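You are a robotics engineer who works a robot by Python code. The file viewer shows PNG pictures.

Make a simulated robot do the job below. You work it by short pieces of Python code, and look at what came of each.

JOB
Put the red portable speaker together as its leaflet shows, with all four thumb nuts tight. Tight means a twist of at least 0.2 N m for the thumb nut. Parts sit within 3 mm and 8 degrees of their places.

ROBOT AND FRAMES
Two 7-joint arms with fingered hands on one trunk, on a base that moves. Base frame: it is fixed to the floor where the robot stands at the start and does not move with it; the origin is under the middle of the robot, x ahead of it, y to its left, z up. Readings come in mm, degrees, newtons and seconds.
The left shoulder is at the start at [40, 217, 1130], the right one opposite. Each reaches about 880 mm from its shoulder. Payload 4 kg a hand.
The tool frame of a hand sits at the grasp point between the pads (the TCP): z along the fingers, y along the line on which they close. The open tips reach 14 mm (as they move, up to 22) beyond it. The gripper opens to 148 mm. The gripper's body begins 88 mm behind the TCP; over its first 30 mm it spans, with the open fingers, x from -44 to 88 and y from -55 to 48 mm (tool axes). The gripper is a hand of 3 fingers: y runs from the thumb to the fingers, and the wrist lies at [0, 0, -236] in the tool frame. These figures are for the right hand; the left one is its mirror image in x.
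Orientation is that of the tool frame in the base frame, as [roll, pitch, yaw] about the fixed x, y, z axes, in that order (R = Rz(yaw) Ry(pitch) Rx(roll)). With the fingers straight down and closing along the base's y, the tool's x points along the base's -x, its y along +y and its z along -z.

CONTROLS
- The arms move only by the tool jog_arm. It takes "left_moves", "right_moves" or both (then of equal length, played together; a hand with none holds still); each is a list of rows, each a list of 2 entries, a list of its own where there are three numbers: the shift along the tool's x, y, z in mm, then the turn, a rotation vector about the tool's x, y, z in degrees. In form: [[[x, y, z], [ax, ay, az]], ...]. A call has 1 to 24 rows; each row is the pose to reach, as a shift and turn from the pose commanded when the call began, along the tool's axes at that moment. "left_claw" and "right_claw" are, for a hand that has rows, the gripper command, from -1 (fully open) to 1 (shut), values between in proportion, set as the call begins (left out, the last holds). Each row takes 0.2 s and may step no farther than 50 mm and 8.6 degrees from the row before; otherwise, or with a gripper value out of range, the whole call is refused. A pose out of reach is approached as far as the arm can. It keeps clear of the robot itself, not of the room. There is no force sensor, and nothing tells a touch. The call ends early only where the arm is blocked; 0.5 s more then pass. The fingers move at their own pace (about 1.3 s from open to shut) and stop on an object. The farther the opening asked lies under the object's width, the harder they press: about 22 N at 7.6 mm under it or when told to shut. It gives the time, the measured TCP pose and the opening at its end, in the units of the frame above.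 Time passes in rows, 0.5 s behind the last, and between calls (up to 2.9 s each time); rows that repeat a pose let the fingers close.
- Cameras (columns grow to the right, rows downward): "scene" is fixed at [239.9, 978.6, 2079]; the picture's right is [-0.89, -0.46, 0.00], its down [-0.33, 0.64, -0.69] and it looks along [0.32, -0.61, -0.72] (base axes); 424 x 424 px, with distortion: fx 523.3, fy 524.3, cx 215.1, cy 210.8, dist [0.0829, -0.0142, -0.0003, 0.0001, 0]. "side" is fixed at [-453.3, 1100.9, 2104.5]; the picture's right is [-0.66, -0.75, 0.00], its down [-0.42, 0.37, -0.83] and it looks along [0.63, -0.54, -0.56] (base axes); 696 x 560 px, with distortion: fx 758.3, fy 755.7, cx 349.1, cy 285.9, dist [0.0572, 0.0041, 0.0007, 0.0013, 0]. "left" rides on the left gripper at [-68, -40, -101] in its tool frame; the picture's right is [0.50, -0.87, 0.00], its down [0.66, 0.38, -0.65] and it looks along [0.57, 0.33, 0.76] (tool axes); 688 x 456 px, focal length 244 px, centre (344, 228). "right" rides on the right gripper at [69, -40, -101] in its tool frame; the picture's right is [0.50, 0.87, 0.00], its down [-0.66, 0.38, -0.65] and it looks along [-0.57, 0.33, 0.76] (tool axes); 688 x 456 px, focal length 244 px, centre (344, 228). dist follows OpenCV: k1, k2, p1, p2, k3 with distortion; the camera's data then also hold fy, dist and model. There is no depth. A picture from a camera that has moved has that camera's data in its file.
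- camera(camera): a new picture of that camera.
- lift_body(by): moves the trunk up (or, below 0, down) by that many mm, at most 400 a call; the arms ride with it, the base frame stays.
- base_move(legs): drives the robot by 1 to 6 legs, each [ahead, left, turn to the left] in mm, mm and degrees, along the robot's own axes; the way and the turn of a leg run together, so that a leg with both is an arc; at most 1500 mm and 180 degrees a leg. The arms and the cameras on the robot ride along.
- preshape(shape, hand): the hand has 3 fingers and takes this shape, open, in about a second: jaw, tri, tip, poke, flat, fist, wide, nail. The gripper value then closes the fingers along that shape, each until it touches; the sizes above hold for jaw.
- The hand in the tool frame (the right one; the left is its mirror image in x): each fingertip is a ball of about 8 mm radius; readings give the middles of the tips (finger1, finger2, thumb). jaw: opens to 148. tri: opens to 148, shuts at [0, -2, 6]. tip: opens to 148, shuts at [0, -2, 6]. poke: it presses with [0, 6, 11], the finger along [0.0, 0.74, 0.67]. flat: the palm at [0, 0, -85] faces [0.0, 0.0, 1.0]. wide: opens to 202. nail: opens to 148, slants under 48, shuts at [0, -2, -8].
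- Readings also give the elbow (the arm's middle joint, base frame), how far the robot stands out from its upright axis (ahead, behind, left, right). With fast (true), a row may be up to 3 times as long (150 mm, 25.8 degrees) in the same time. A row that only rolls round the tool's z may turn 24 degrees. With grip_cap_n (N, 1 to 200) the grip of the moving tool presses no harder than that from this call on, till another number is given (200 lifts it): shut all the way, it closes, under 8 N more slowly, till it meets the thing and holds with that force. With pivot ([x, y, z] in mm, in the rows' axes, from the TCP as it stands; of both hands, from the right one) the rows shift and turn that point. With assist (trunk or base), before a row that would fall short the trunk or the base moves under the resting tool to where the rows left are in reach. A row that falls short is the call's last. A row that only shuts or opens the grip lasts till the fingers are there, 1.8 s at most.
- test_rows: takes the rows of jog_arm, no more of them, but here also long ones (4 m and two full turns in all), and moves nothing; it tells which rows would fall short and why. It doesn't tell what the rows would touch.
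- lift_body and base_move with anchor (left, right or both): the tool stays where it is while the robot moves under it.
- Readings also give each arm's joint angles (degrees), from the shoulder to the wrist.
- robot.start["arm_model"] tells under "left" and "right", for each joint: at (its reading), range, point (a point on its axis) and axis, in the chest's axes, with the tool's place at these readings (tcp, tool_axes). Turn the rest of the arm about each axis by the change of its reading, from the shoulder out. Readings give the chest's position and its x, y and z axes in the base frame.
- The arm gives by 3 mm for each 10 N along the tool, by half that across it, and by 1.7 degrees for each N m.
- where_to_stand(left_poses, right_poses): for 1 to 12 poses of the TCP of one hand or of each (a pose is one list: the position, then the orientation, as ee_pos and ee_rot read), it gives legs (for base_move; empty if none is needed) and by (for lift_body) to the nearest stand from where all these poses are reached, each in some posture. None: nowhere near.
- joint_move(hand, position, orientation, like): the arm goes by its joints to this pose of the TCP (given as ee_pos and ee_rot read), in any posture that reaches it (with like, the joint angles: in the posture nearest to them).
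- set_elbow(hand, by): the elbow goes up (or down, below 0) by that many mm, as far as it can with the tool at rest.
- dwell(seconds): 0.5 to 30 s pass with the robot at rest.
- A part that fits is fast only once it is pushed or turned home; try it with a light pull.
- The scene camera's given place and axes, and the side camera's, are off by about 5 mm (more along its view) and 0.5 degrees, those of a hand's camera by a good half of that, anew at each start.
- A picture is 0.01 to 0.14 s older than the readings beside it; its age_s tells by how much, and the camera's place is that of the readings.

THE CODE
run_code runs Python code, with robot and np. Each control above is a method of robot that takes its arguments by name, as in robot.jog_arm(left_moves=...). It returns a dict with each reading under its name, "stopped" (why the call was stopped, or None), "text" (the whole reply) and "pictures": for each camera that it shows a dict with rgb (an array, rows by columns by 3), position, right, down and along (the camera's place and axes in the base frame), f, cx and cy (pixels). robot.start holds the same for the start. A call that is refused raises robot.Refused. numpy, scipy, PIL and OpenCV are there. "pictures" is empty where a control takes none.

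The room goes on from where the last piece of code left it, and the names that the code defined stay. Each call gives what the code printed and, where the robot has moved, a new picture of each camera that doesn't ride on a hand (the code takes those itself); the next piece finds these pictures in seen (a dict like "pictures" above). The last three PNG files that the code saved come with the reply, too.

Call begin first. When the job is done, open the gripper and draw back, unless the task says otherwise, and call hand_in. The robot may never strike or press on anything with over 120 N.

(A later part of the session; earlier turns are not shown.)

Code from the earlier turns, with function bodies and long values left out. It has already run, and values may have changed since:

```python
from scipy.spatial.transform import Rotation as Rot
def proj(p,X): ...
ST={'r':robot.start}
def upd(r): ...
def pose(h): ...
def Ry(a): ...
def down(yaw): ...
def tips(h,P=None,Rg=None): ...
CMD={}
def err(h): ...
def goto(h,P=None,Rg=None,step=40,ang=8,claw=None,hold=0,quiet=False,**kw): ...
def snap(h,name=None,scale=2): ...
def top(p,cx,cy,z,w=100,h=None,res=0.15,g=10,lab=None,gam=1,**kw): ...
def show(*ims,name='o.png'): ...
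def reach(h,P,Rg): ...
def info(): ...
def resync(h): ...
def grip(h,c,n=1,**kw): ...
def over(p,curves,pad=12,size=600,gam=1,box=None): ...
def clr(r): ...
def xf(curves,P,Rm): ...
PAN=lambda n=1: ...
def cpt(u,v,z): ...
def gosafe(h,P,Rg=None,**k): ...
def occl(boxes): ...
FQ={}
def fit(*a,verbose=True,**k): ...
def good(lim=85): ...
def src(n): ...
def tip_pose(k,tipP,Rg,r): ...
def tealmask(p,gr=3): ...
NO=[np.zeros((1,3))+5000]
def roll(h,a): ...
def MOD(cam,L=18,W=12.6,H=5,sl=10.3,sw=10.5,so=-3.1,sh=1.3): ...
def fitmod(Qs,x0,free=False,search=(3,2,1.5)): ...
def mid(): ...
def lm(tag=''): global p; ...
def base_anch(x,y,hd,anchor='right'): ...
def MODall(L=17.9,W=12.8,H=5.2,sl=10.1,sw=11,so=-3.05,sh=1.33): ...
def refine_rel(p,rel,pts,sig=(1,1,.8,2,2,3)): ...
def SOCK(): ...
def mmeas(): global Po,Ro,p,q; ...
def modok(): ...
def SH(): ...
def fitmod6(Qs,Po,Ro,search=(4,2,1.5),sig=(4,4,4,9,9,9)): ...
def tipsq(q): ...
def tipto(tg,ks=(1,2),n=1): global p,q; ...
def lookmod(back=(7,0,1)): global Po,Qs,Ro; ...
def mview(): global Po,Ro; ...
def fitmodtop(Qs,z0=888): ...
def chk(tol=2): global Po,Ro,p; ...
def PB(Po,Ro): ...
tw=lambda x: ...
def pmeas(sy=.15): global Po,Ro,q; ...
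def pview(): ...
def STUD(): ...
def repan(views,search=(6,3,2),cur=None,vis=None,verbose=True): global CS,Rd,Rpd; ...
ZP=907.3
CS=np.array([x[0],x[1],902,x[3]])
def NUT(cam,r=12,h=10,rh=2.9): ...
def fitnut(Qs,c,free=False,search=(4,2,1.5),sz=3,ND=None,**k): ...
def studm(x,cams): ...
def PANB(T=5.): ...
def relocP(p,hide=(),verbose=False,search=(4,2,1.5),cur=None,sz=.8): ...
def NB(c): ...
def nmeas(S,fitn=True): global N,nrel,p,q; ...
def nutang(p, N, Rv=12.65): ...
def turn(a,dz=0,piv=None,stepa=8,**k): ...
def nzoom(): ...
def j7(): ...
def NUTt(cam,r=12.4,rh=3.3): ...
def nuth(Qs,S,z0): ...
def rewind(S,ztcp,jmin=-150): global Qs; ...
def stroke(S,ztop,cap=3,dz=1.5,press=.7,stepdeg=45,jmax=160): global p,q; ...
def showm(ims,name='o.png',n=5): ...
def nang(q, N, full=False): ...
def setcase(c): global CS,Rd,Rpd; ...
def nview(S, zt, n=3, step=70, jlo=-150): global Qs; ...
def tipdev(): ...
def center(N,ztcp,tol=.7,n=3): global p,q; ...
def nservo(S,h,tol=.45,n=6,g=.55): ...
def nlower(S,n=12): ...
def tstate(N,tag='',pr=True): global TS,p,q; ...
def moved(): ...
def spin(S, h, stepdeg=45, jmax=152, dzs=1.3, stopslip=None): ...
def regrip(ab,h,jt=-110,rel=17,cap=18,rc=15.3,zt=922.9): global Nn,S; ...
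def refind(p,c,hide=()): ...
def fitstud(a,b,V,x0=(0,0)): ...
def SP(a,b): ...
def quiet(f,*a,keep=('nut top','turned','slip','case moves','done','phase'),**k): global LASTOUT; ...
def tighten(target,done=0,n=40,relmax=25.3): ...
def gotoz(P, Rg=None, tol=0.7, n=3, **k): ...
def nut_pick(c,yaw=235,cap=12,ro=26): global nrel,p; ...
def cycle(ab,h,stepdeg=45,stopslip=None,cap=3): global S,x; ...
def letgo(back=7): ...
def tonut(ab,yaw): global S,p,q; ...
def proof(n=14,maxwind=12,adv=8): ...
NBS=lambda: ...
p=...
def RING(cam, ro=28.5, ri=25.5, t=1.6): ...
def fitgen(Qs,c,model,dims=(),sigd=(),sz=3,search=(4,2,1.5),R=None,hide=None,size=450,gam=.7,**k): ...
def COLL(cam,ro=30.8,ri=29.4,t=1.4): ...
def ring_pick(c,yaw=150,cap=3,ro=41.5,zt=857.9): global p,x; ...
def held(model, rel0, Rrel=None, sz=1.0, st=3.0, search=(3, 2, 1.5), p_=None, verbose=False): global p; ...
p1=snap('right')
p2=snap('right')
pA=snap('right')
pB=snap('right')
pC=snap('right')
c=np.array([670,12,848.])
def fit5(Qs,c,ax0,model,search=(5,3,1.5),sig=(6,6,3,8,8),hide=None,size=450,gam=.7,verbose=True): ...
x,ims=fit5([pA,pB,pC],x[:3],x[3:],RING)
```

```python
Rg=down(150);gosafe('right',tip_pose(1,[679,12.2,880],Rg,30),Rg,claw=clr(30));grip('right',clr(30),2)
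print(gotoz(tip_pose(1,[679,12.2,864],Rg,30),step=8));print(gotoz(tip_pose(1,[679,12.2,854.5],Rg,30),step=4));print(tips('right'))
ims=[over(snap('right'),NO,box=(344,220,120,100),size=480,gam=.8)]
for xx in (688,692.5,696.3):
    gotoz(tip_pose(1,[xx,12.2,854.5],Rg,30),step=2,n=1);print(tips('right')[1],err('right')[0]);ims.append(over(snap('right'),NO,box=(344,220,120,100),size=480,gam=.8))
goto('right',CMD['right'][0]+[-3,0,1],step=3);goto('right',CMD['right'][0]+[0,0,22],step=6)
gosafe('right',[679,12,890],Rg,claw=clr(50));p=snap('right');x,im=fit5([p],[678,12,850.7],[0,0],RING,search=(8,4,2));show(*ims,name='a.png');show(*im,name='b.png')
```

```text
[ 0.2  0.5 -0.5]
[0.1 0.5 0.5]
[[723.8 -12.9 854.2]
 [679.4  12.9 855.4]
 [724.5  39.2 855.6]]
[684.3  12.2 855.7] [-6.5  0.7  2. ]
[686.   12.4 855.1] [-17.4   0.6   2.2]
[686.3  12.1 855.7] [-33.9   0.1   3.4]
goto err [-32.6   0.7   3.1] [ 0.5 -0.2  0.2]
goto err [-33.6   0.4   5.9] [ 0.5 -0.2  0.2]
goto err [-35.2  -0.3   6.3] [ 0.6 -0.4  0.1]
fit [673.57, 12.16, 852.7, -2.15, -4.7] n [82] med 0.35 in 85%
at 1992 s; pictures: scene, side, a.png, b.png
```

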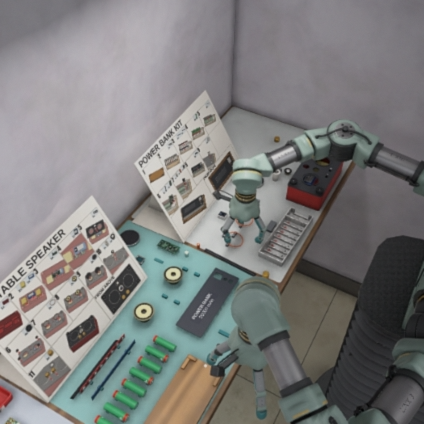

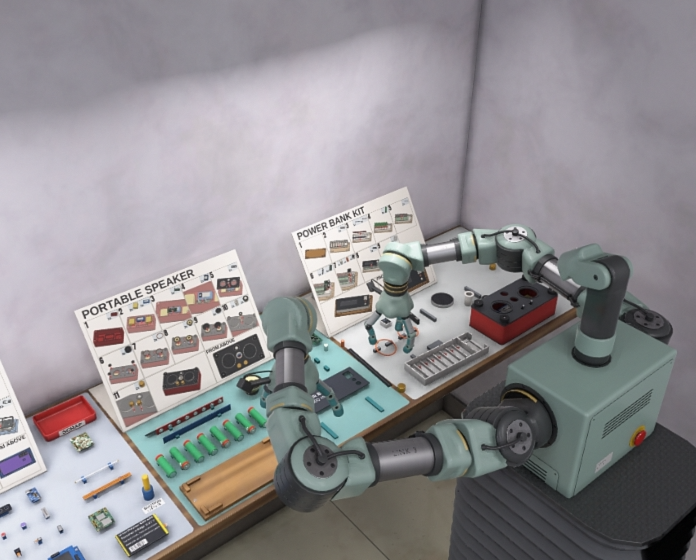

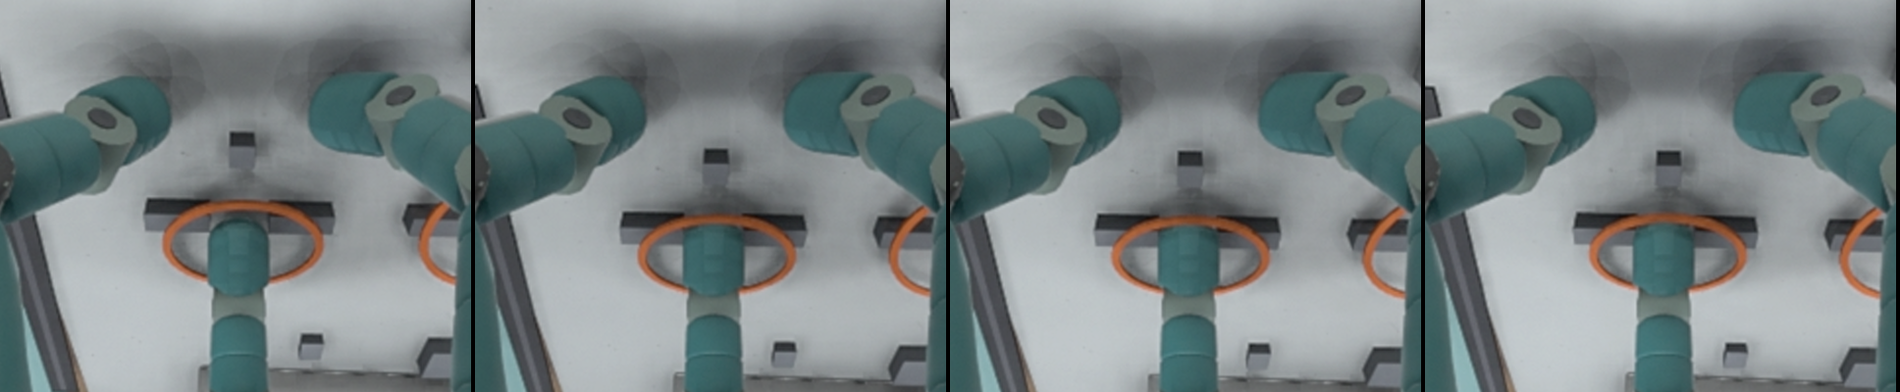

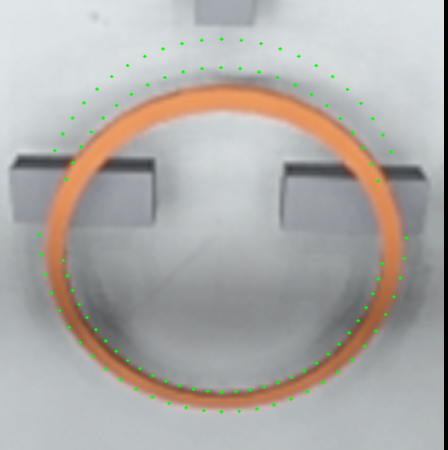

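```python
resync('right');gosafe('right',[660,12,905]);base_anch(128,90,-.6);resync('right');gosafe('right',[672,12,895],down(150));info()
pA=snap('right');gosafe('right',[672,12,895],down(240));pB=snap('right')
x,ims=fit5([pA,pB],[668,12,849],[0,-14],RING,search=(8,4,2));x,ims=fit5([pA,pB],x[:3],x[3:],RING);show(*ims,name='a.png')
show(*[top(v,680,12,849.2,90,res=.15,g=10,gam=.8) for v in (pA,pB)],name='b.png')
```

```text
base [133.1  94.1  -0.8] None [659.9  11.5 903.5] [515.1, -228.7, 1191.8]
left [482.1, 520.1, 1089.2] [179.0, -0.1, -81.1] q [143.6, 75.8, -117.6, 112.2, -122.3, 139.8, -7.2] el [259.9, 652.4, 1228.0] open 147.6
right [670.5, 12.0, 894.8] [179.7, -0.1, -29.9] q [97.7, 18.5, -105.1, 84.8, -109.7, 93.5, -24.5] el [519.0, -218.6, 1185.8] open 84.0
[133.2, 94.1, -0.8] [651.0, 276.0, 638.0, 376.0] [134.4, 93.5, 1146.0]
fit [669.24, 11.34, 849.6, -0.59, -14.9] n [104, 104] med 0.17 in 100%
fit [669.24, 11.35, 849.62, -0.57, -14.93] n [104, 104] med 0.17 in 100%
at 2003 s; pictures: scene, side, a.png, b.png
```

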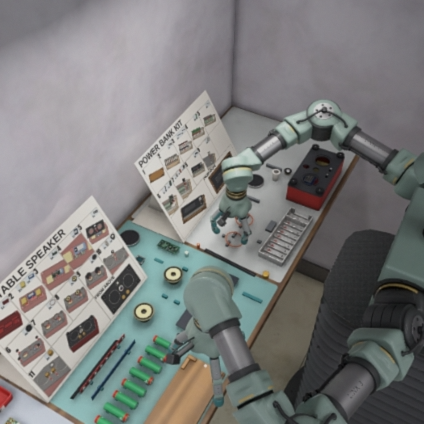

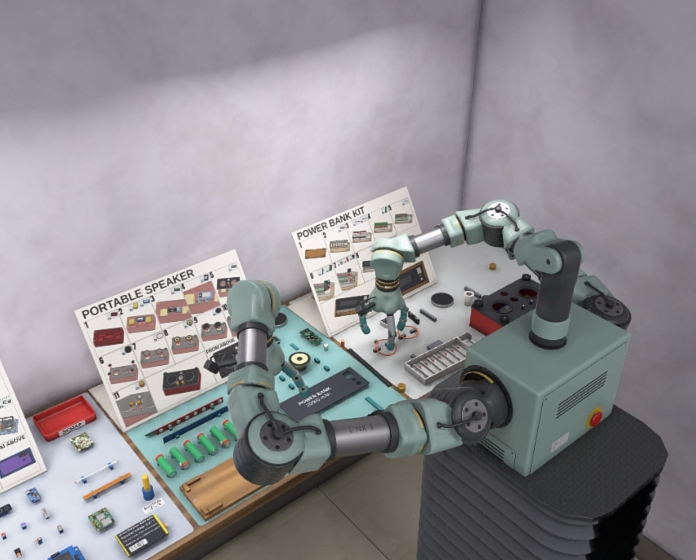

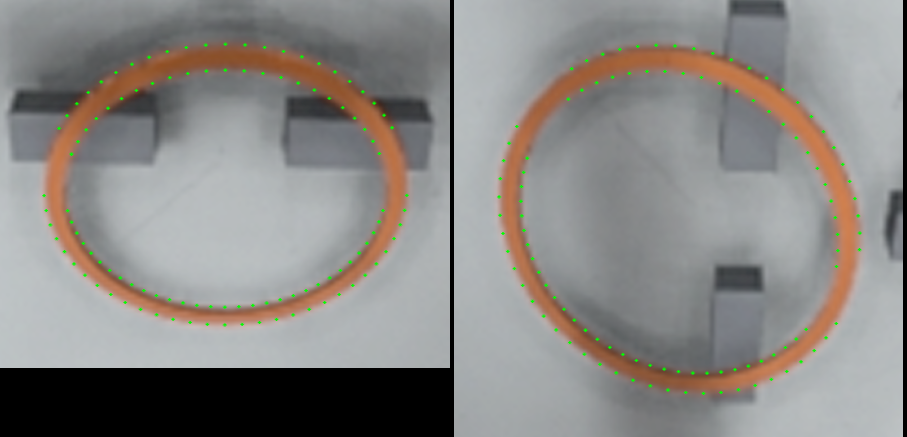

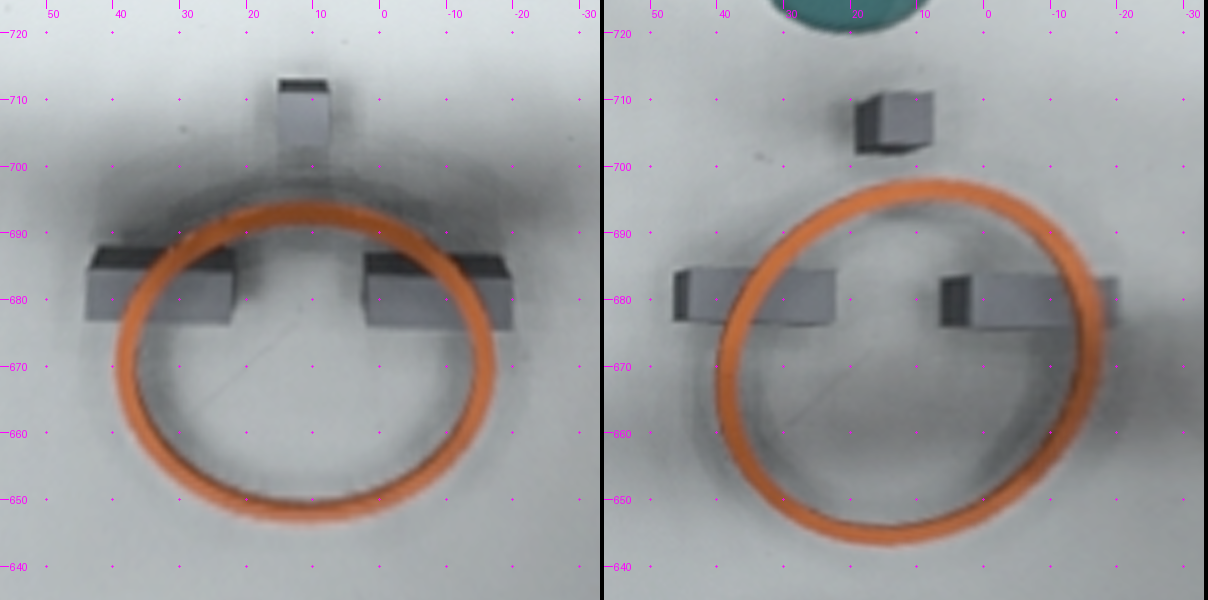

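```python
Rg=down(150);gosafe('right',tip_pose(1,[682,11.8,880],Rg,30),Rg,claw=clr(30));grip('right',clr(30),2)
assert reach('right',tip_pose(1,[705,12,854],Rg,30),Rg)
print(gotoz(tip_pose(1,[682,11.8,864],Rg,30),step=8));print(gotoz(tip_pose(1,[682,11.8,857],Rg,30),step=4));print(tips('right'))
ims=[over(snap('right'),NO,box=(344,220,120,100),size=480,gam=.8)]
for xx,zz in ((689,857),(693,856.5),(696.3,854.5)):
    gotoz(tip_pose(1,[xx,11.8,zz],Rg,30),step=2,n=1);print(tips('right')[1],err('right')[0]);ims.append(over(snap('right'),NO,box=(344,220,120,100),size=480,gam=.8))
goto('right',CMD['right'][0]+[-3,0,1],step=3);goto('right',CMD['right'][0]+[0,0,22],step=6)
gosafe('right',[679,12,890],Rg,claw=clr(50));p=snap('right');x,im=fit5([p],[678,12,850.7],[0,0],RING,search=(8,4,2));show(*ims,name='a.png');show(*im,name='b.png')
```

```text
[ 0.1 -0.   0.5]
[-0.1 -0.1 -0.1]
[[727.3 -14.2 857. ]
 [682.3  11.6 857.4]
 [727.7  37.7 857.6]]
[690.   11.9 857.3] [ 0.1 -0.7  0.2]
[694.   11.5 856.9] [ 0.7 -0.8  0. ]
[696.6  11.7 854.8] [-0.2 -0.5  0.3]
fit [677.13, 12.58, 853.04, -0.46, -12.18] n [97] med 0.30 in 87%
at 2016 s; pictures: scene, side, a.png, b.png
```

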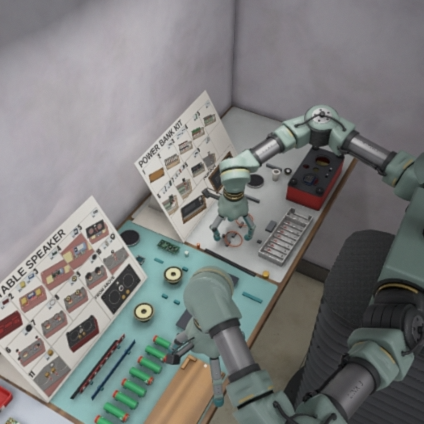

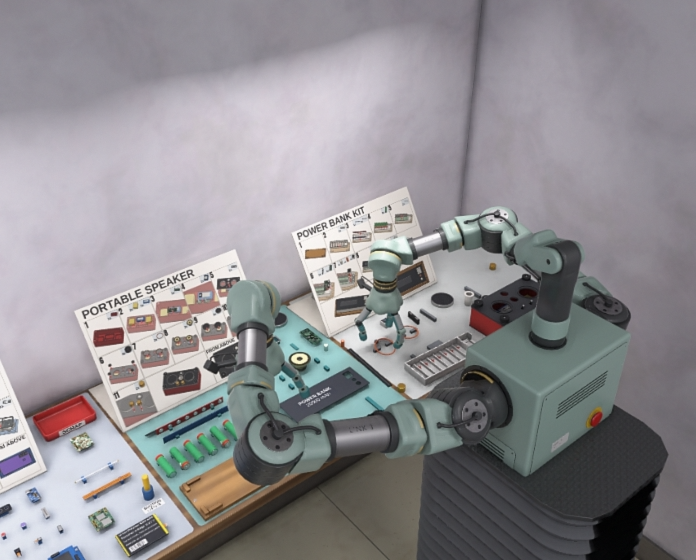

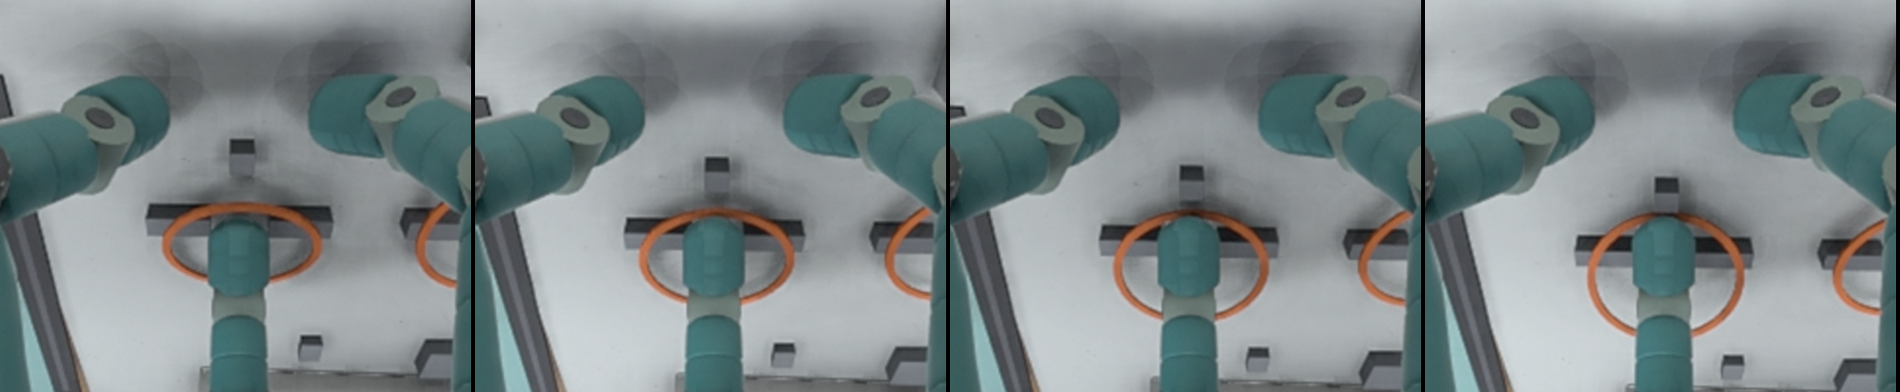

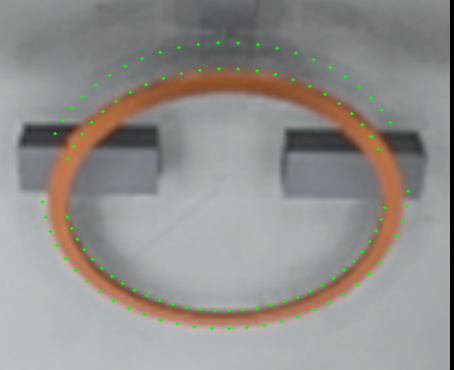

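```python
x,im=fit5([p],[673,12,850.5],[0,-16],RING,search=(8,4,2));x,im=fit5([p],x[:3],x[3:],RING)
gosafe('right',tip_pose(1,[685,11.8,880],Rg,30),Rg,claw=clr(30));grip('right',clr(30),2)
print(gotoz(tip_pose(1,[685,11.8,864],Rg,30),step=8));print(gotoz(tip_pose(1,[685,11.8,857.5],Rg,30),step=4))
ims=[]
for xx,zz in ((693,857),(697,855),(699,854.6)):
    gotoz(tip_pose(1,[xx,11.8,zz],Rg,30),step=2,n=1);print(tips('right')[1],err('right')[0]);ims.append(over(snap('right'),NO,box=(344,220,120,100),size=480,gam=.8))
goto('right',CMD['right'][0]+[-1.5,0,3],step=3);goto('right',CMD['right'][0]+[0,0,20],step=6)
gosafe('right',[679,12,890],Rg,claw=clr(50));p=snap('right');x,im=fit5([p],[679,12,850.7],[0,0],RING,search=(8,4,2));show(*ims,*im,name='a.png')
```

```text
fit [673.11, 12.45, 849.87, -0.38, -16.27] n [104] med 0.14 in 93%
fit [673.07, 12.42, 849.75, -0.3, -16.13] n [104] med 0.13 in 98%
[ 0.3 -0.3 -0.1]
[-0.4  0.3 -1.9]
[692.   12.5 857. ] [-0.3  0.1 -0.3]
[696.3  12.5 855.2] [-0.2  1.4 -0.8]
[697.6  11.1 857.4] [-0.5  0.5  1.8]
fit [674.61, 11.18, 849.72, 7.96, 6.04] n [90] med 0.31 in 82%
at 2029 s; pictures: scene, side, a.png
```

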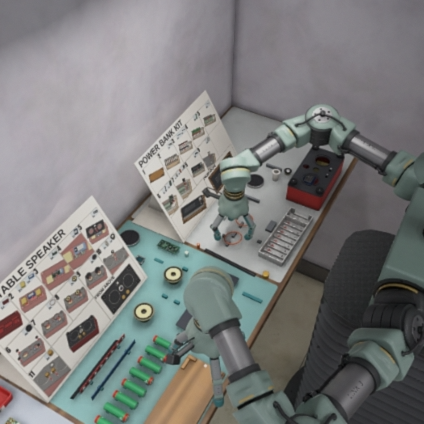

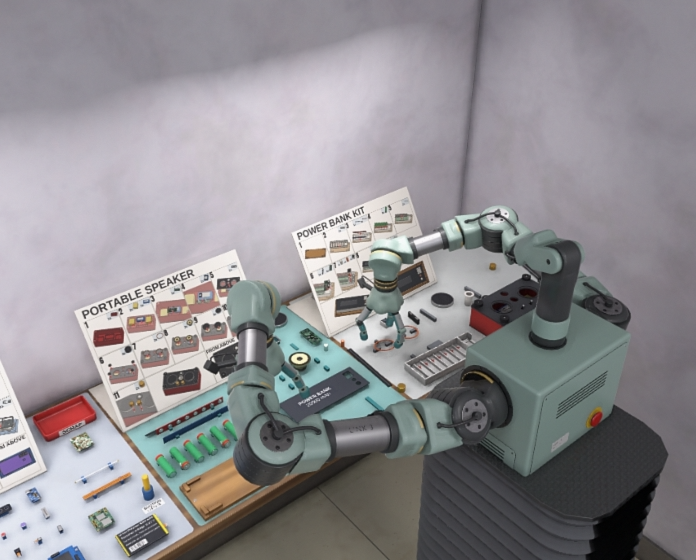

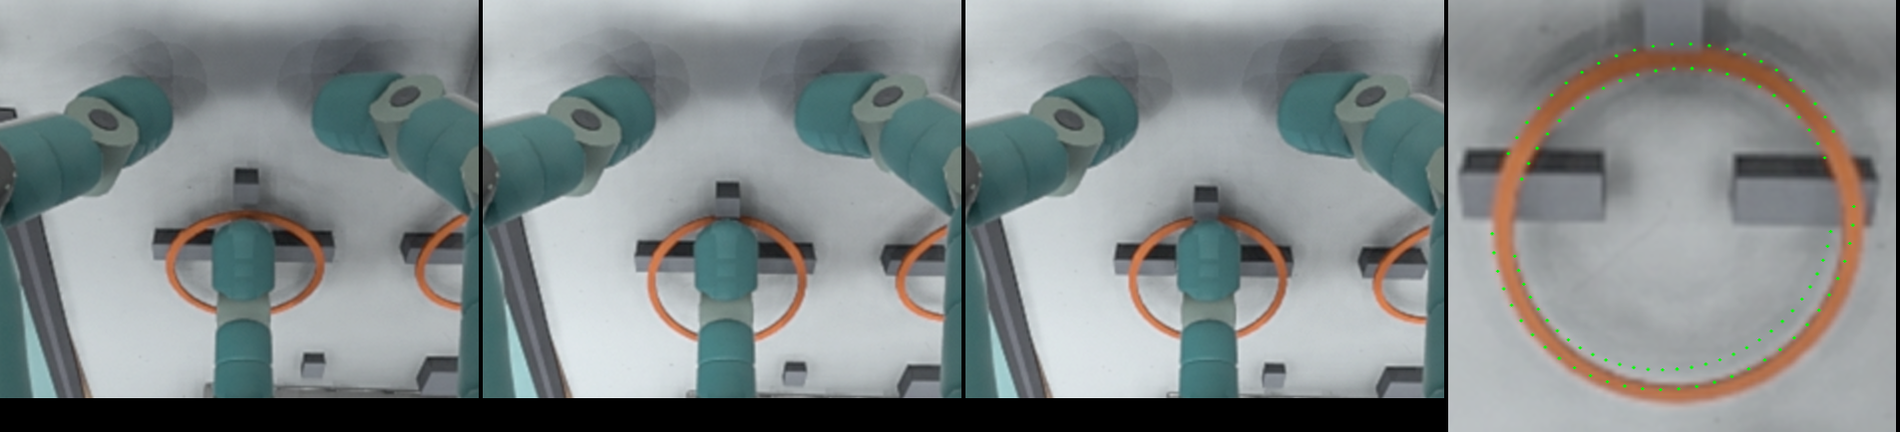

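```python
pA=p;gosafe('right',[676,12,895],down(240));pB=snap('right');gosafe('right',[676,12,895],down(60));pC=snap('right')
x,ims=fit5([pA,pB,pC],[675,12,852],[0,12],RING,search=(8,4,2));x,ims=fit5([pA,pB,pC],x[:3],x[3:],RING);show(*ims,name='a.png')
show(*[top(v,680,12,849.2,90,res=.15,g=10,gam=.8) for v in (pA,pB,pC)],name='b.png')
```

```text
fit [675.63, 10.66, 853.23, 0.25, 10.13] n [104, 104, 104] med 0.21 in 97%
fit [675.63, 10.67, 853.24, 0.24, 10.08] n [104, 104, 104] med 0.22 in 98%
at 2038 s; pictures: scene, side, a.png, b.png
```

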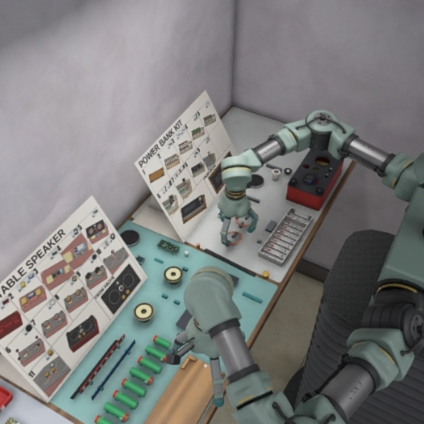

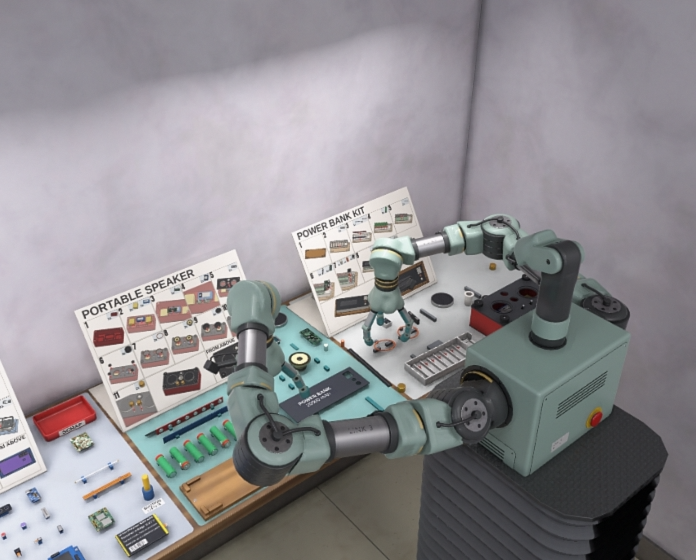

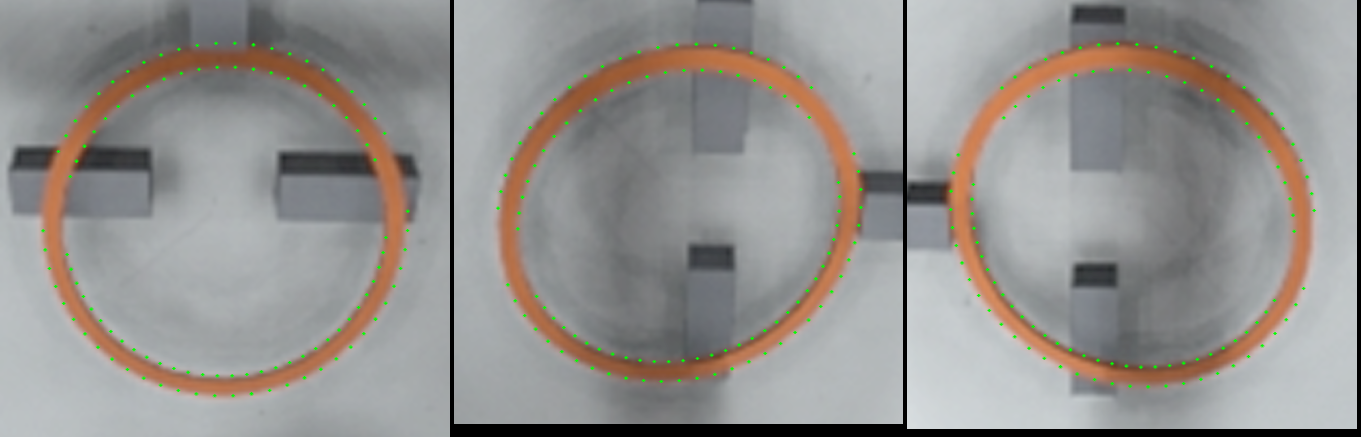

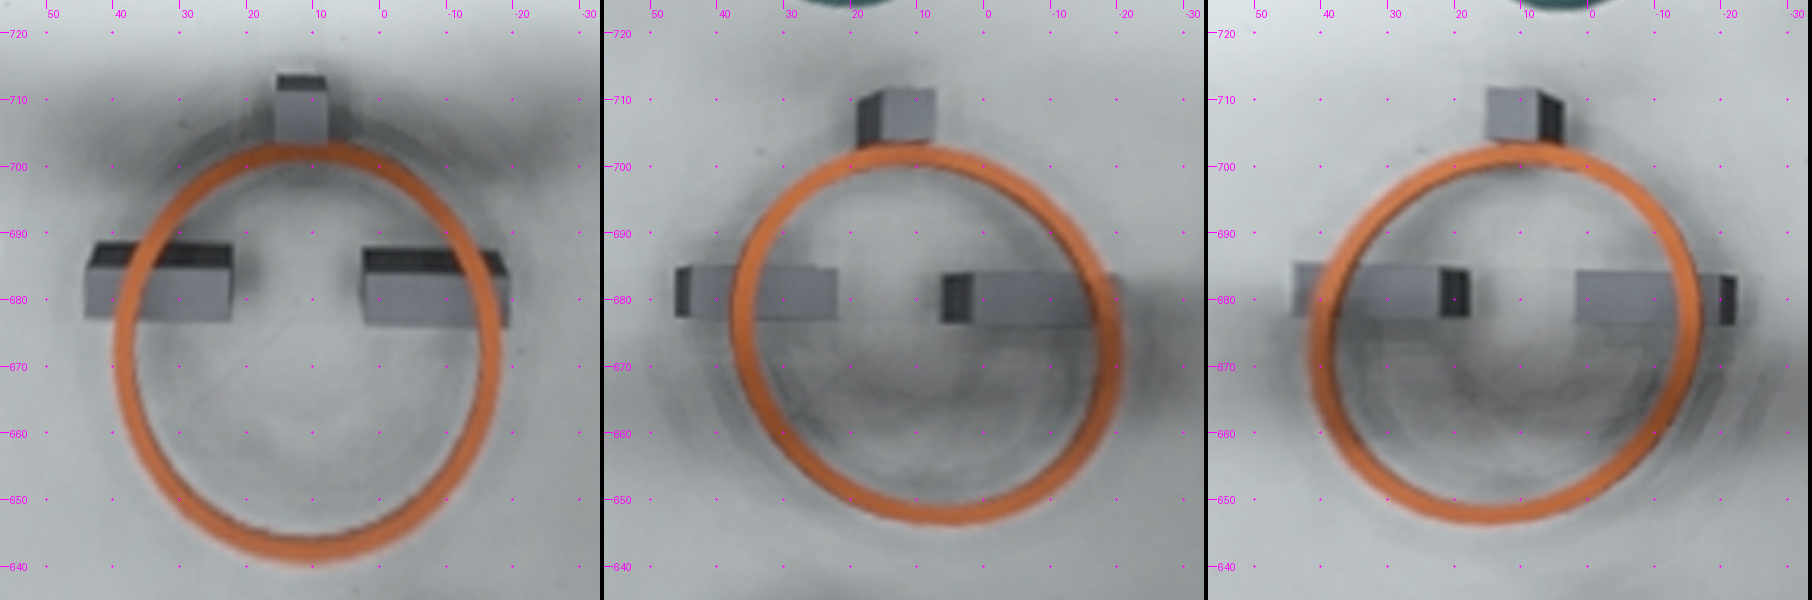

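```python
Rg=Ry(8)@down(150);cb=np.array([675.5,10.7,851.8]);P=cb-Rg@[0,0,6.2]
gosafe('right',P+[0,0,28],Rg,claw=clr(42));grip('right',clr(42),2,grip_cap_n=1.5)
gotoz(P+[0,0,12],step=8);print(gotoz(P+[0,0,2.5],step=4));e0=err('right')[0][2]
for k in range(7):
    goto('right',CMD['right'][0]+[0,0,-.7],quiet=True);p=snap('right');xx,_=fit5([p],[675.6,10.7,853.2],[.2,10.1],RING,sig=(3,3,3,.2,.2),search=(3,2),verbose=False)
    print('cmd %.1f'%CMD['right'][0][2],'tips',tips('right')[:,2],'ez %.1f'%err('right')[0][2],'ring-tcp',(xx[:3]-p['T'][0]).round(2),FQ['in'])
    if err('right')[0][2]-e0>1.8: break
show(over(p,NO,box=(344,190,120,100),size=700,gam=.8),name='a.png')
```

```text
[0.5 0.1 0.7]
cmd 858.8 tips [852.  860.6 852.2] ez 2.0 ring-tcp [-1.4 -0.  -7. ] 96.0
cmd 858.1 tips [850.2 858.8 850.4] ez 0.9 ring-tcp [-1.  -0.2 -5.7] 97.0
cmd 857.4 tips [849.9 858.5 850.1] ez 1.3 ring-tcp [-1.8  0.2 -5.5] 93.0
cmd 856.7 tips [849.5 858.1 849.7] ez 1.6 ring-tcp [-1.7  0.1 -4.9] 97.0
cmd 856.0 tips [850.  858.5 850.3] ez 2.8 ring-tcp [-2.   0.1 -5.4] 95.0
cmd 855.3 tips [850.  858.3 849.2] ez 3.4 ring-tcp [-2.1 -0.1 -5.4] 93.0
at 2049 s; pictures: scene, side, a.png
```

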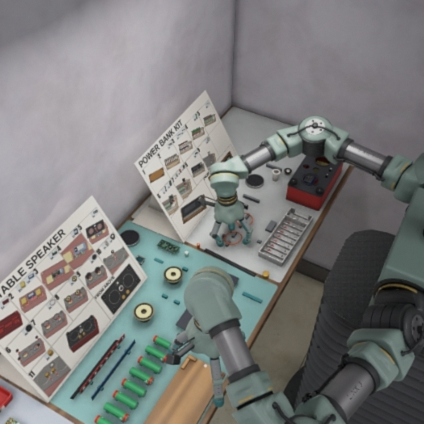

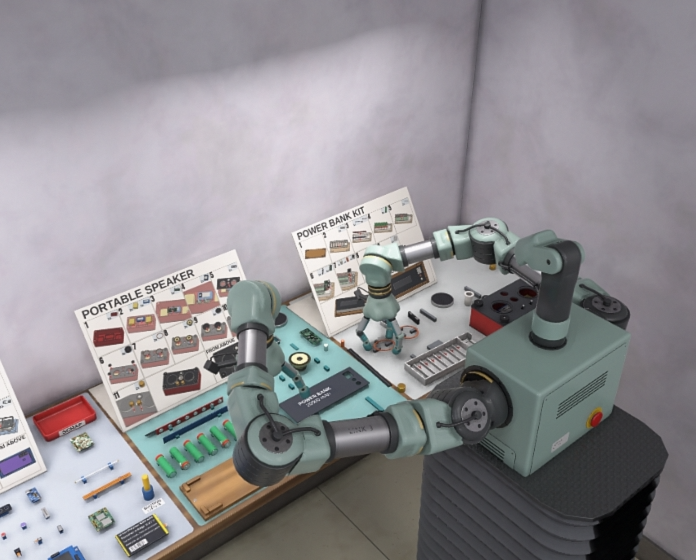

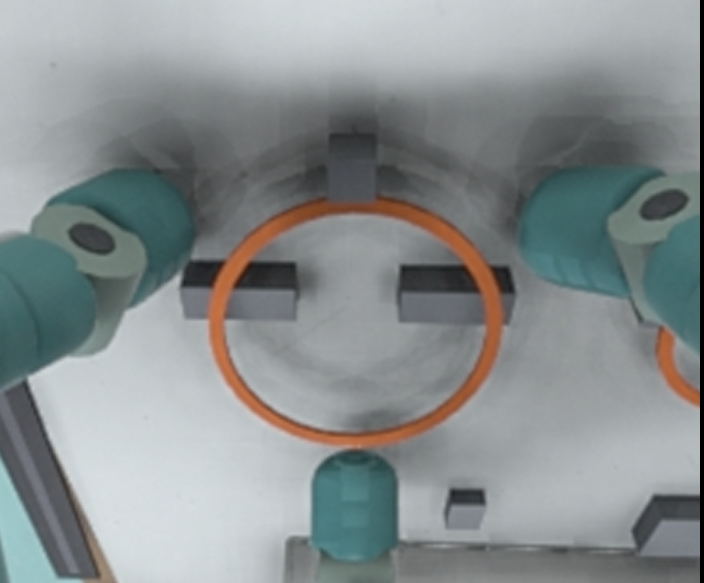

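```python
goto('right',CMD['right'][0]+[-1.1,0,1.9],quiet=True);print(tips('right')[:,2],err('right')[0])
def rstate(tag,x0):
    global p
    p=snap('right');xx,im=fit5([p],x0[:3],x0[3:],RING,sig=(3,3,2,4,4),search=(4,2,1.5),verbose=False,size=380);P,Rt=p['T'];n=Rot.from_rotvec(np.radians([xx[3],xx[4],0])).apply([0,0,1])
    T=tips('right');dl=(T-(xx[:3]-.75*n))@n
    print(tag,'t',ST['r']['clock'],'ring',xx.round(1),'rel',(Rt.T@(xx[:3]-P)).round(1),'delta',dl.round(1),'r',tipdev()[1],FQ['txt'].split(' n ')[1]);return xx,over(p,NO,box=(344,190,100,80),size=470,gam=.8)
xx,im=rstate('open',np.array([675.6,10.7,853.2,.2,10.1]));ims=[im]
grip('right',clr(34),4,grip_cap_n=1.5);xx,im=rstate('closed',xx);ims.append(im)
goto('right',CMD['right'][0]+[0,0,3.5],quiet=True);xx,im=rstate('lift',xx+[0,0,2.5,0,0]);ims.append(im)
grip('right',None,5);xx,im=rstate('wait',xx);ims.append(im);show(*ims,name='a.png')
```

```text
[849.8 858.  850. ] [0.4 0.6 1.3]
open t 2049.5 ring [674.4  11.1 852.    0.3  11.3] rel [-1.3  0.6  6. ] delta [ 3.  -1.2  2.9] r [41.2 42.1 41.8] [101] med 0.20 in 99%
closed t 2050.9 ring [674.5   9.9 851.6   0.4  10.7] rel [-0.9  0.6  5.6] delta [ 2.  -1.   1.1] r [34.5 36.4 35.4] [95] med 0.24 in 99%
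lift t 2051.7 ring [675.1  10.4 854.4   1.   12. ] rel [-0.2  0.5  5.9] delta [ 2.6 -1.2  1.4] r [36.  34.9 35.4] [97] med 0.25 in 100%
wait t 2052.8 ring [674.9  10.4 854.4   1.   11. ] rel [-0.6  0.6  6. ] delta [ 3.2 -0.4  1.4] r [35.3 36.4 35.4] [100] med 0.23 in 100%
at 2053 s; pictures: scene, side, a.png
```

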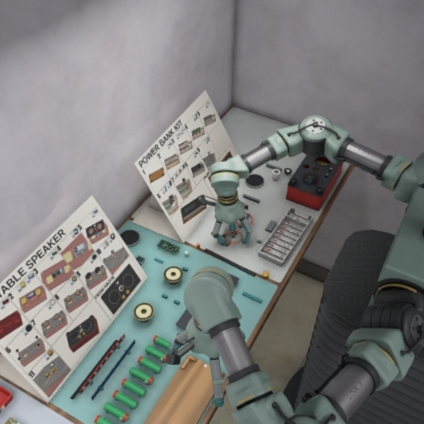

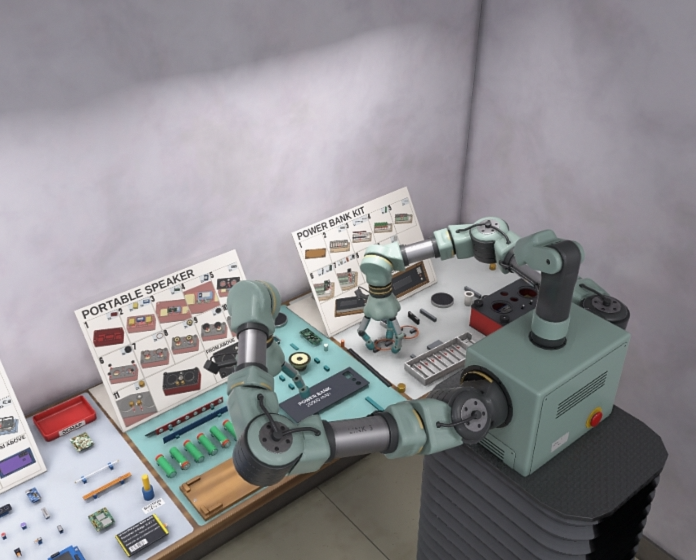

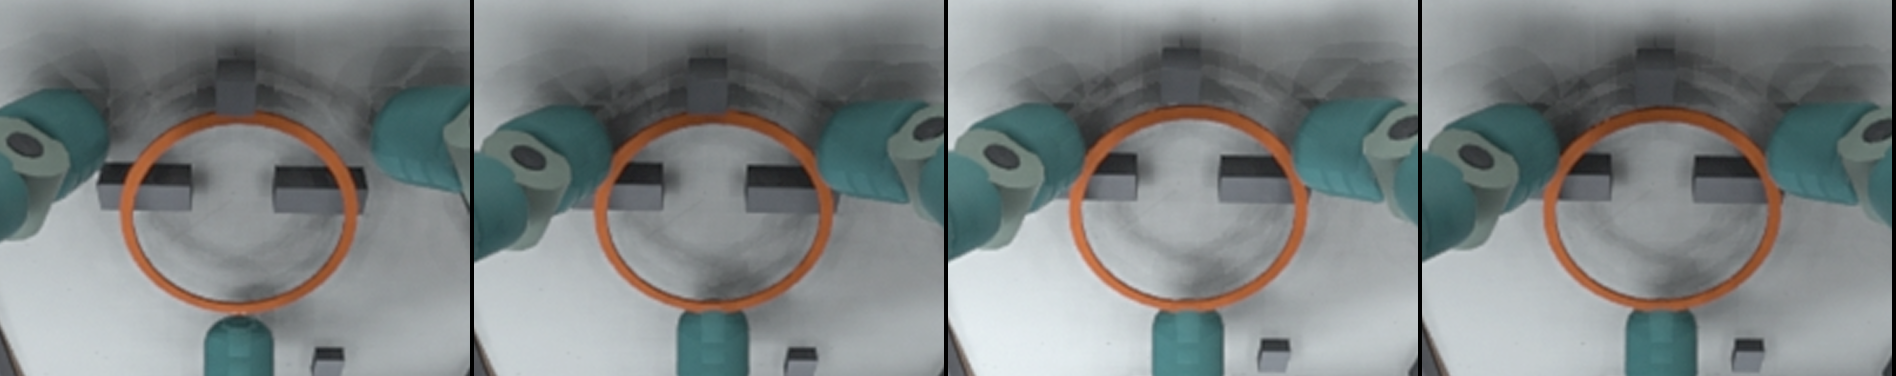

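```python
goto('right',CMD['right'][0]+[0,0,5],step=2.5,quiet=True);xx,im=rstate('lift',xx+[0,0,5,0,0]);ims=[im]
for k in range(3):
    upd(robot.dwell(seconds=2));xx,im=rstate('wait',xx);ims.append(im)
show(*ims,name='a.png')
```

```text
lift t 2053.6 ring [674.9  10.2 860.3   0.   10.8] rel [-0.4  0.5  5.6] delta [3.9 0.3 2.3] r [35.9 36.4 35.4] [100] med 0.23 in 100%
wait t 2055.6 ring [674.9  10.2 860.3   0.5  11.4] rel [-0.4  0.5  5.7] delta [3.  0.  2.4] r [35.1 36.4 35.4] [100] med 0.23 in 100%
wait t 2057.6 ring [674.9  10.2 860.3   0.5  11.5] rel [-0.4  0.5  5.7] delta [ 3.  -0.   2.4] r [35.1 36.4 35.4] [100] med 0.22 in 100%
wait t 2059.6 ring [674.9  10.3 860.1   0.6  10.9] rel [-0.4  0.4  5.9] delta [ 3.1 -0.3  2.4] r [35.1 35.  35.4] [99] med 0.22 in 100%
at 2060 s; pictures: scene, side, a.png
```

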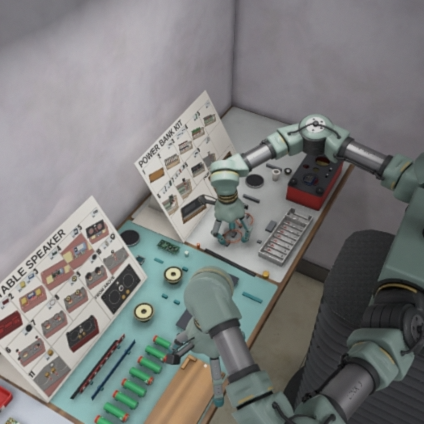

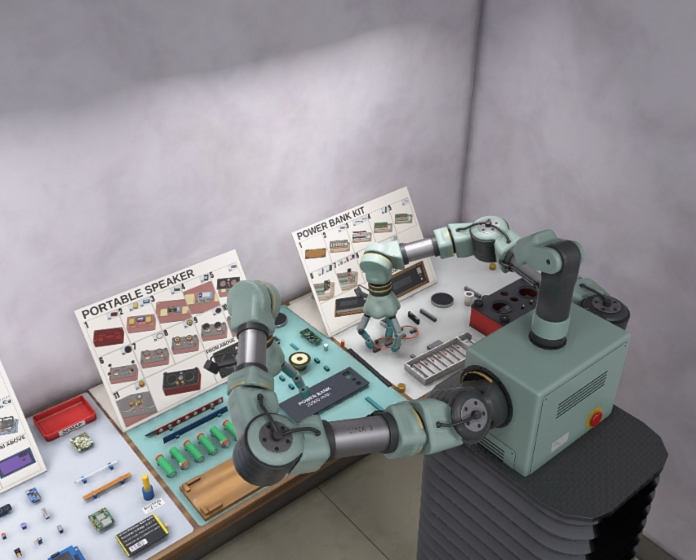

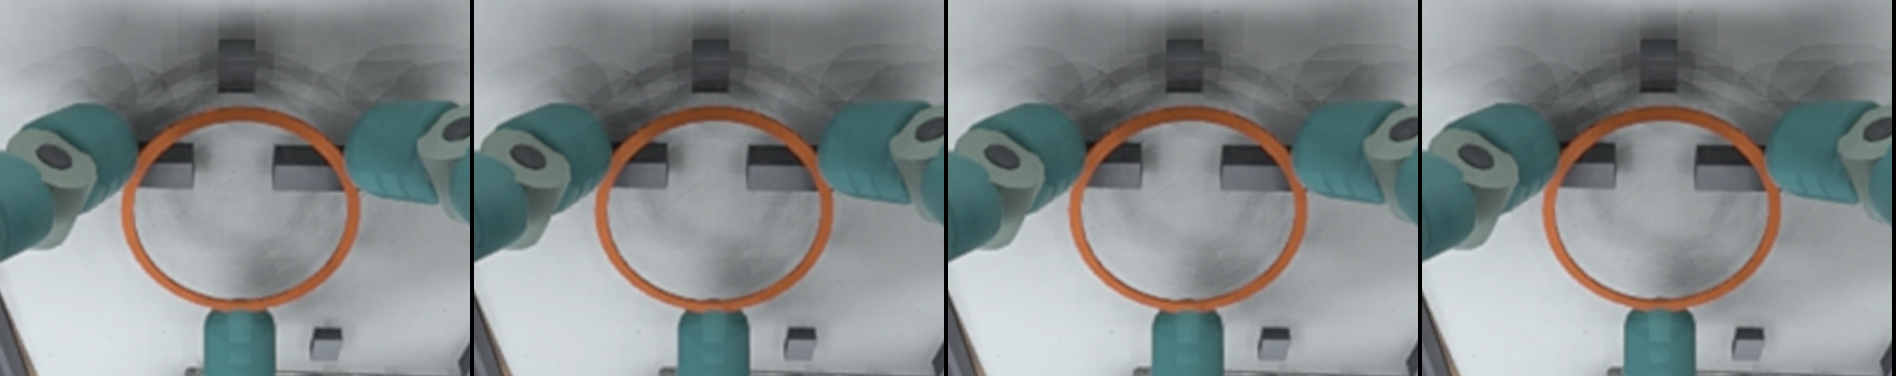

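```python
P,Rt=pose('right');rel=Rt.T@(xx[:3]-P);Rr=Rt.T@Rot.from_rotvec(np.radians([xx[3],xx[4],0])).as_matrix()
def lvl(Rg,Rr):
    a=(Rg@Rr)[:,2];v=np.cross(a,[0,0,1]);return Rot.from_rotvec(v).as_matrix()@Rg
def rest(): return [(x,) for x in ()]
gosafe('right',[668,5,900],lvl(down(150),Rr),step=8,ang=3);rel,Rr,im=held(RING,rel,Rr,verbose=True);good(90)
gosafe('right',[650,-120,920],lvl(down(140),Rr),step=12,ang=3);rel,Rr,im=held(RING,rel,Rr,verbose=True);good(90)
gosafe('right',[620,-200,948],lvl(down(133),Rr),step=12,ang=3);gosafe('right',cpt(0,-55,948),step=12,ang=3);rel,Rr,im=held(RING,rel,Rr,verbose=True);info()
q=relocP(p,NBS(),search=(6,3,1.5));print(q['case'],FQ['txt']);show(im,p['rgb'],name='a.png')
```

```text
rel [-0.42, 0.62, 6.08] tilt(world x,y) [ 1.  -0.2] [98] med 0.24 in 97% [35.1 35.4 35.4]
rel [-0.2, 0.45, 5.65] tilt(world x,y) [ 0.2 -0.2] [98] med 0.22 in 100% [35.1 35.4 35.4]
rel [-0.07, 0.19, 5.33] tilt(world x,y) [ 0.6 -0.6] [96] med 0.20 in 100% [35.9 35.  35.4]
left [482.7, 517.4, 1089.0] [179.0, 0.1, -81.1] q [141.5, 76.1, -115.2, 111.9, -123.4, 140.8, -8.0] el [257.3, 653.2, 1229.3] open 147.6
right [541.5, -404.0, 948.9] [-179.1, -3.8, -47.0] q [119.4, 77.7, -117.9, 103.6, -120.8, 105.7, -52.9] el [256.7, -481.6, 1185.4] open 54.6
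[133.1, 94.1, -0.8] [518.0, 276.0, 635.0, 636.0] [133.2, 90.6, 1144.3]
[ 542.  -349.   907.6   -0.3] fit [541.97, -348.96, 907.57, -0.33] n [78] med 0.17 in 94%
at 2074 s; pictures: scene, side, a.png
```

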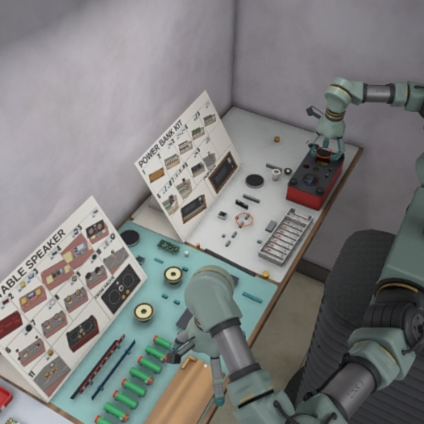

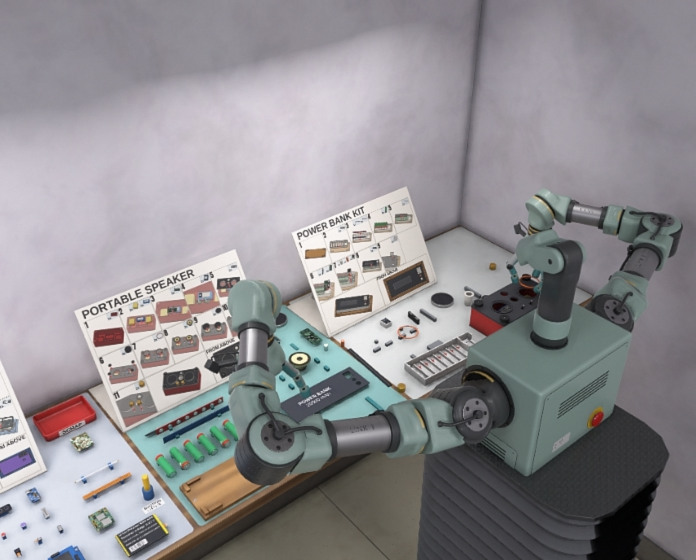

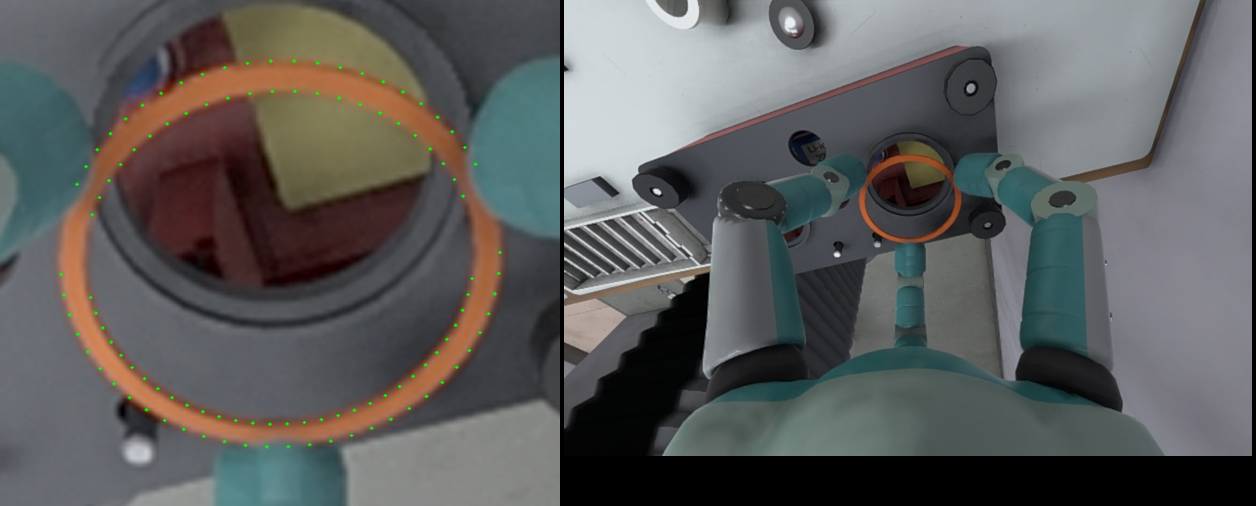

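```python
setcase(q['case'])
def hmeas(model,Ct,hide=None,fitit=True,size=480,hw=75,gam=.6,**k):
    global rel,Rr,p,q,Ch,Ah
    if fitit: rel,Rr,_=held(model,rel,Rr,**k);t=FQ['txt'].split(' n ')[1]
    else: p=snap('right');t=''
    P,Rt=p['T'];q=relocP(p,NBS()+(hide(P+Rt@rel) if hide else []),cur=CUR());P,Rt=q['T'];Ch=P+Rt@rel;Ah=(Rt@Rr)[:,2]
    print('part-target',(Ch-Ct).round(2).tolist(),'tilt',np.degrees(Ah[:2]).round(1),'rel',rel.round(1),t,'| case',(q['case']-[CS[0],CS[1],ZP,CS[3]]).round(1),FQ['txt'].split(' n ')[1],'tipz',tips('right',P,Rt)[:,2].round(1),'ez %.1f'%err('right')[0][2],tipdev()[1])
    return over(q,xf(model((Rt@Rr).T@(q['position']-Ch)),Ch,Rt@Rr),box=(*proj(q,Ch),hw),size=size,gam=gam)
CUR=lambda:PAN()[:10]
def hservo(model,Ct,h,tol=.4,n=5,g=.55,**k):
    ims=[]
    for i in range(n):
        ims.append(hmeas(model,Ct,**k));d=Ct+[0,0,h]-Ch
        if np.linalg.norm(d[:2])<tol and abs(d[2])<.8: break
        if i<n-1: goto('right',CMD['right'][0]+d*np.where(np.abs(d)>2.5,.85,g),step=5,quiet=True)
    return ims
Ct=cpt(0,-55,ZP);goto('right',cpt(0,-55,938),down(133),step=5,ang=2)
ims=hservo(RING,Ct,16,tol=.8,n=3,sz=.5,st=1.5);ims+=hservo(RING,Ct,10.2,sz=.5,st=1.5);showm(ims[-4:],'a.png',4)
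```

```text
part-target [0.97, 0.46, 24.7] tilt [ 3.1 -2.9] rel [-0.2  0.1  5.3] [98] med 0.22 in 99% | case [-0.7 -0.1  0.5 -0.2] [82] med 0.25 in 99% tipz [931.1 931.2 931.4] ez -0.4 [35.9 35.5 35.4]
part-target [0.32, -0.91, 17.96] tilt [ 2.6 -3. ] rel [0.1 0.2 5.3] [94] med 0.19 in 97% | case [-0.1  0.3  0.5 -0.3] [82] med 0.22 in 95% tipz [924.3 924.5 924.7] ez 0.9 [36.  35.  35.4]
part-target [0.12, -0.78, 16.73] tilt [ 2.5 -3.1] rel [0.2 0.3 5.3] [94] med 0.17 in 94% | case [-0.7  0.4  0.  -0.2] [82] med 0.21 in 96% tipz [923.  923.2 923.5] ez -0.6 [36.  35.  35.4]
part-target [0.13, -0.79, 16.76] tilt [ 2.5 -3.1] rel [0.2 0.2 5.3] [94] med 0.16 in 93% | case [-0.7  0.4 -0.  -0.2] [81] med 0.19 in 98% tipz [923.1 923.2 923.5] ez -0.6 [36.  35.  35.4]
part-target [0.35, 0.5, 11.77] tilt [ 2.2 -3. ] rel [0.3 0.1 5.3] [94] med 0.20 in 96% | case [-0.7  0.1  0.  -0.4] [81] med 0.15 in 91% tipz [918.7 918.8 918.5] ez 1.3 [35.  34.5 35.4]
part-target [0.47, -0.48, 10.86] tilt [ 2.7 -2.7] rel [0.3 0.  5.1] [96] med 0.23 in 93% | case [-0.6 -0.   0.7 -0.2] [80] med 0.18 in 95% tipz [917.7 917.7 917.4] ez 2.8 [35.  34.5 35.4]
part-target [-0.67, 1.08, 10.79] tilt [ 2.7 -3. ] rel [0.4 0.1 5.1] [95] med 0.20 in 92% | case [ 0.1 -0.4 -0.1 -0.3] [81] med 0.21 in 95% tipz [917.6 917.6 917.3] ez 1.2 [35.  34.5 35.4]
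part-target [-0.64, 0.49, 10.06] tilt [ 2.7 -3. ] rel [0.4 0.  5.1] [95] med 0.22 in 92% | case [ 0.2 -0.1  0.3 -0.3] [79] med 0.19 in 92% tipz [916.8 916.9 916.6] ez 0.4 [35.  34.5 35.4]
at 2080 s; pictures: scene, side, a.png
```

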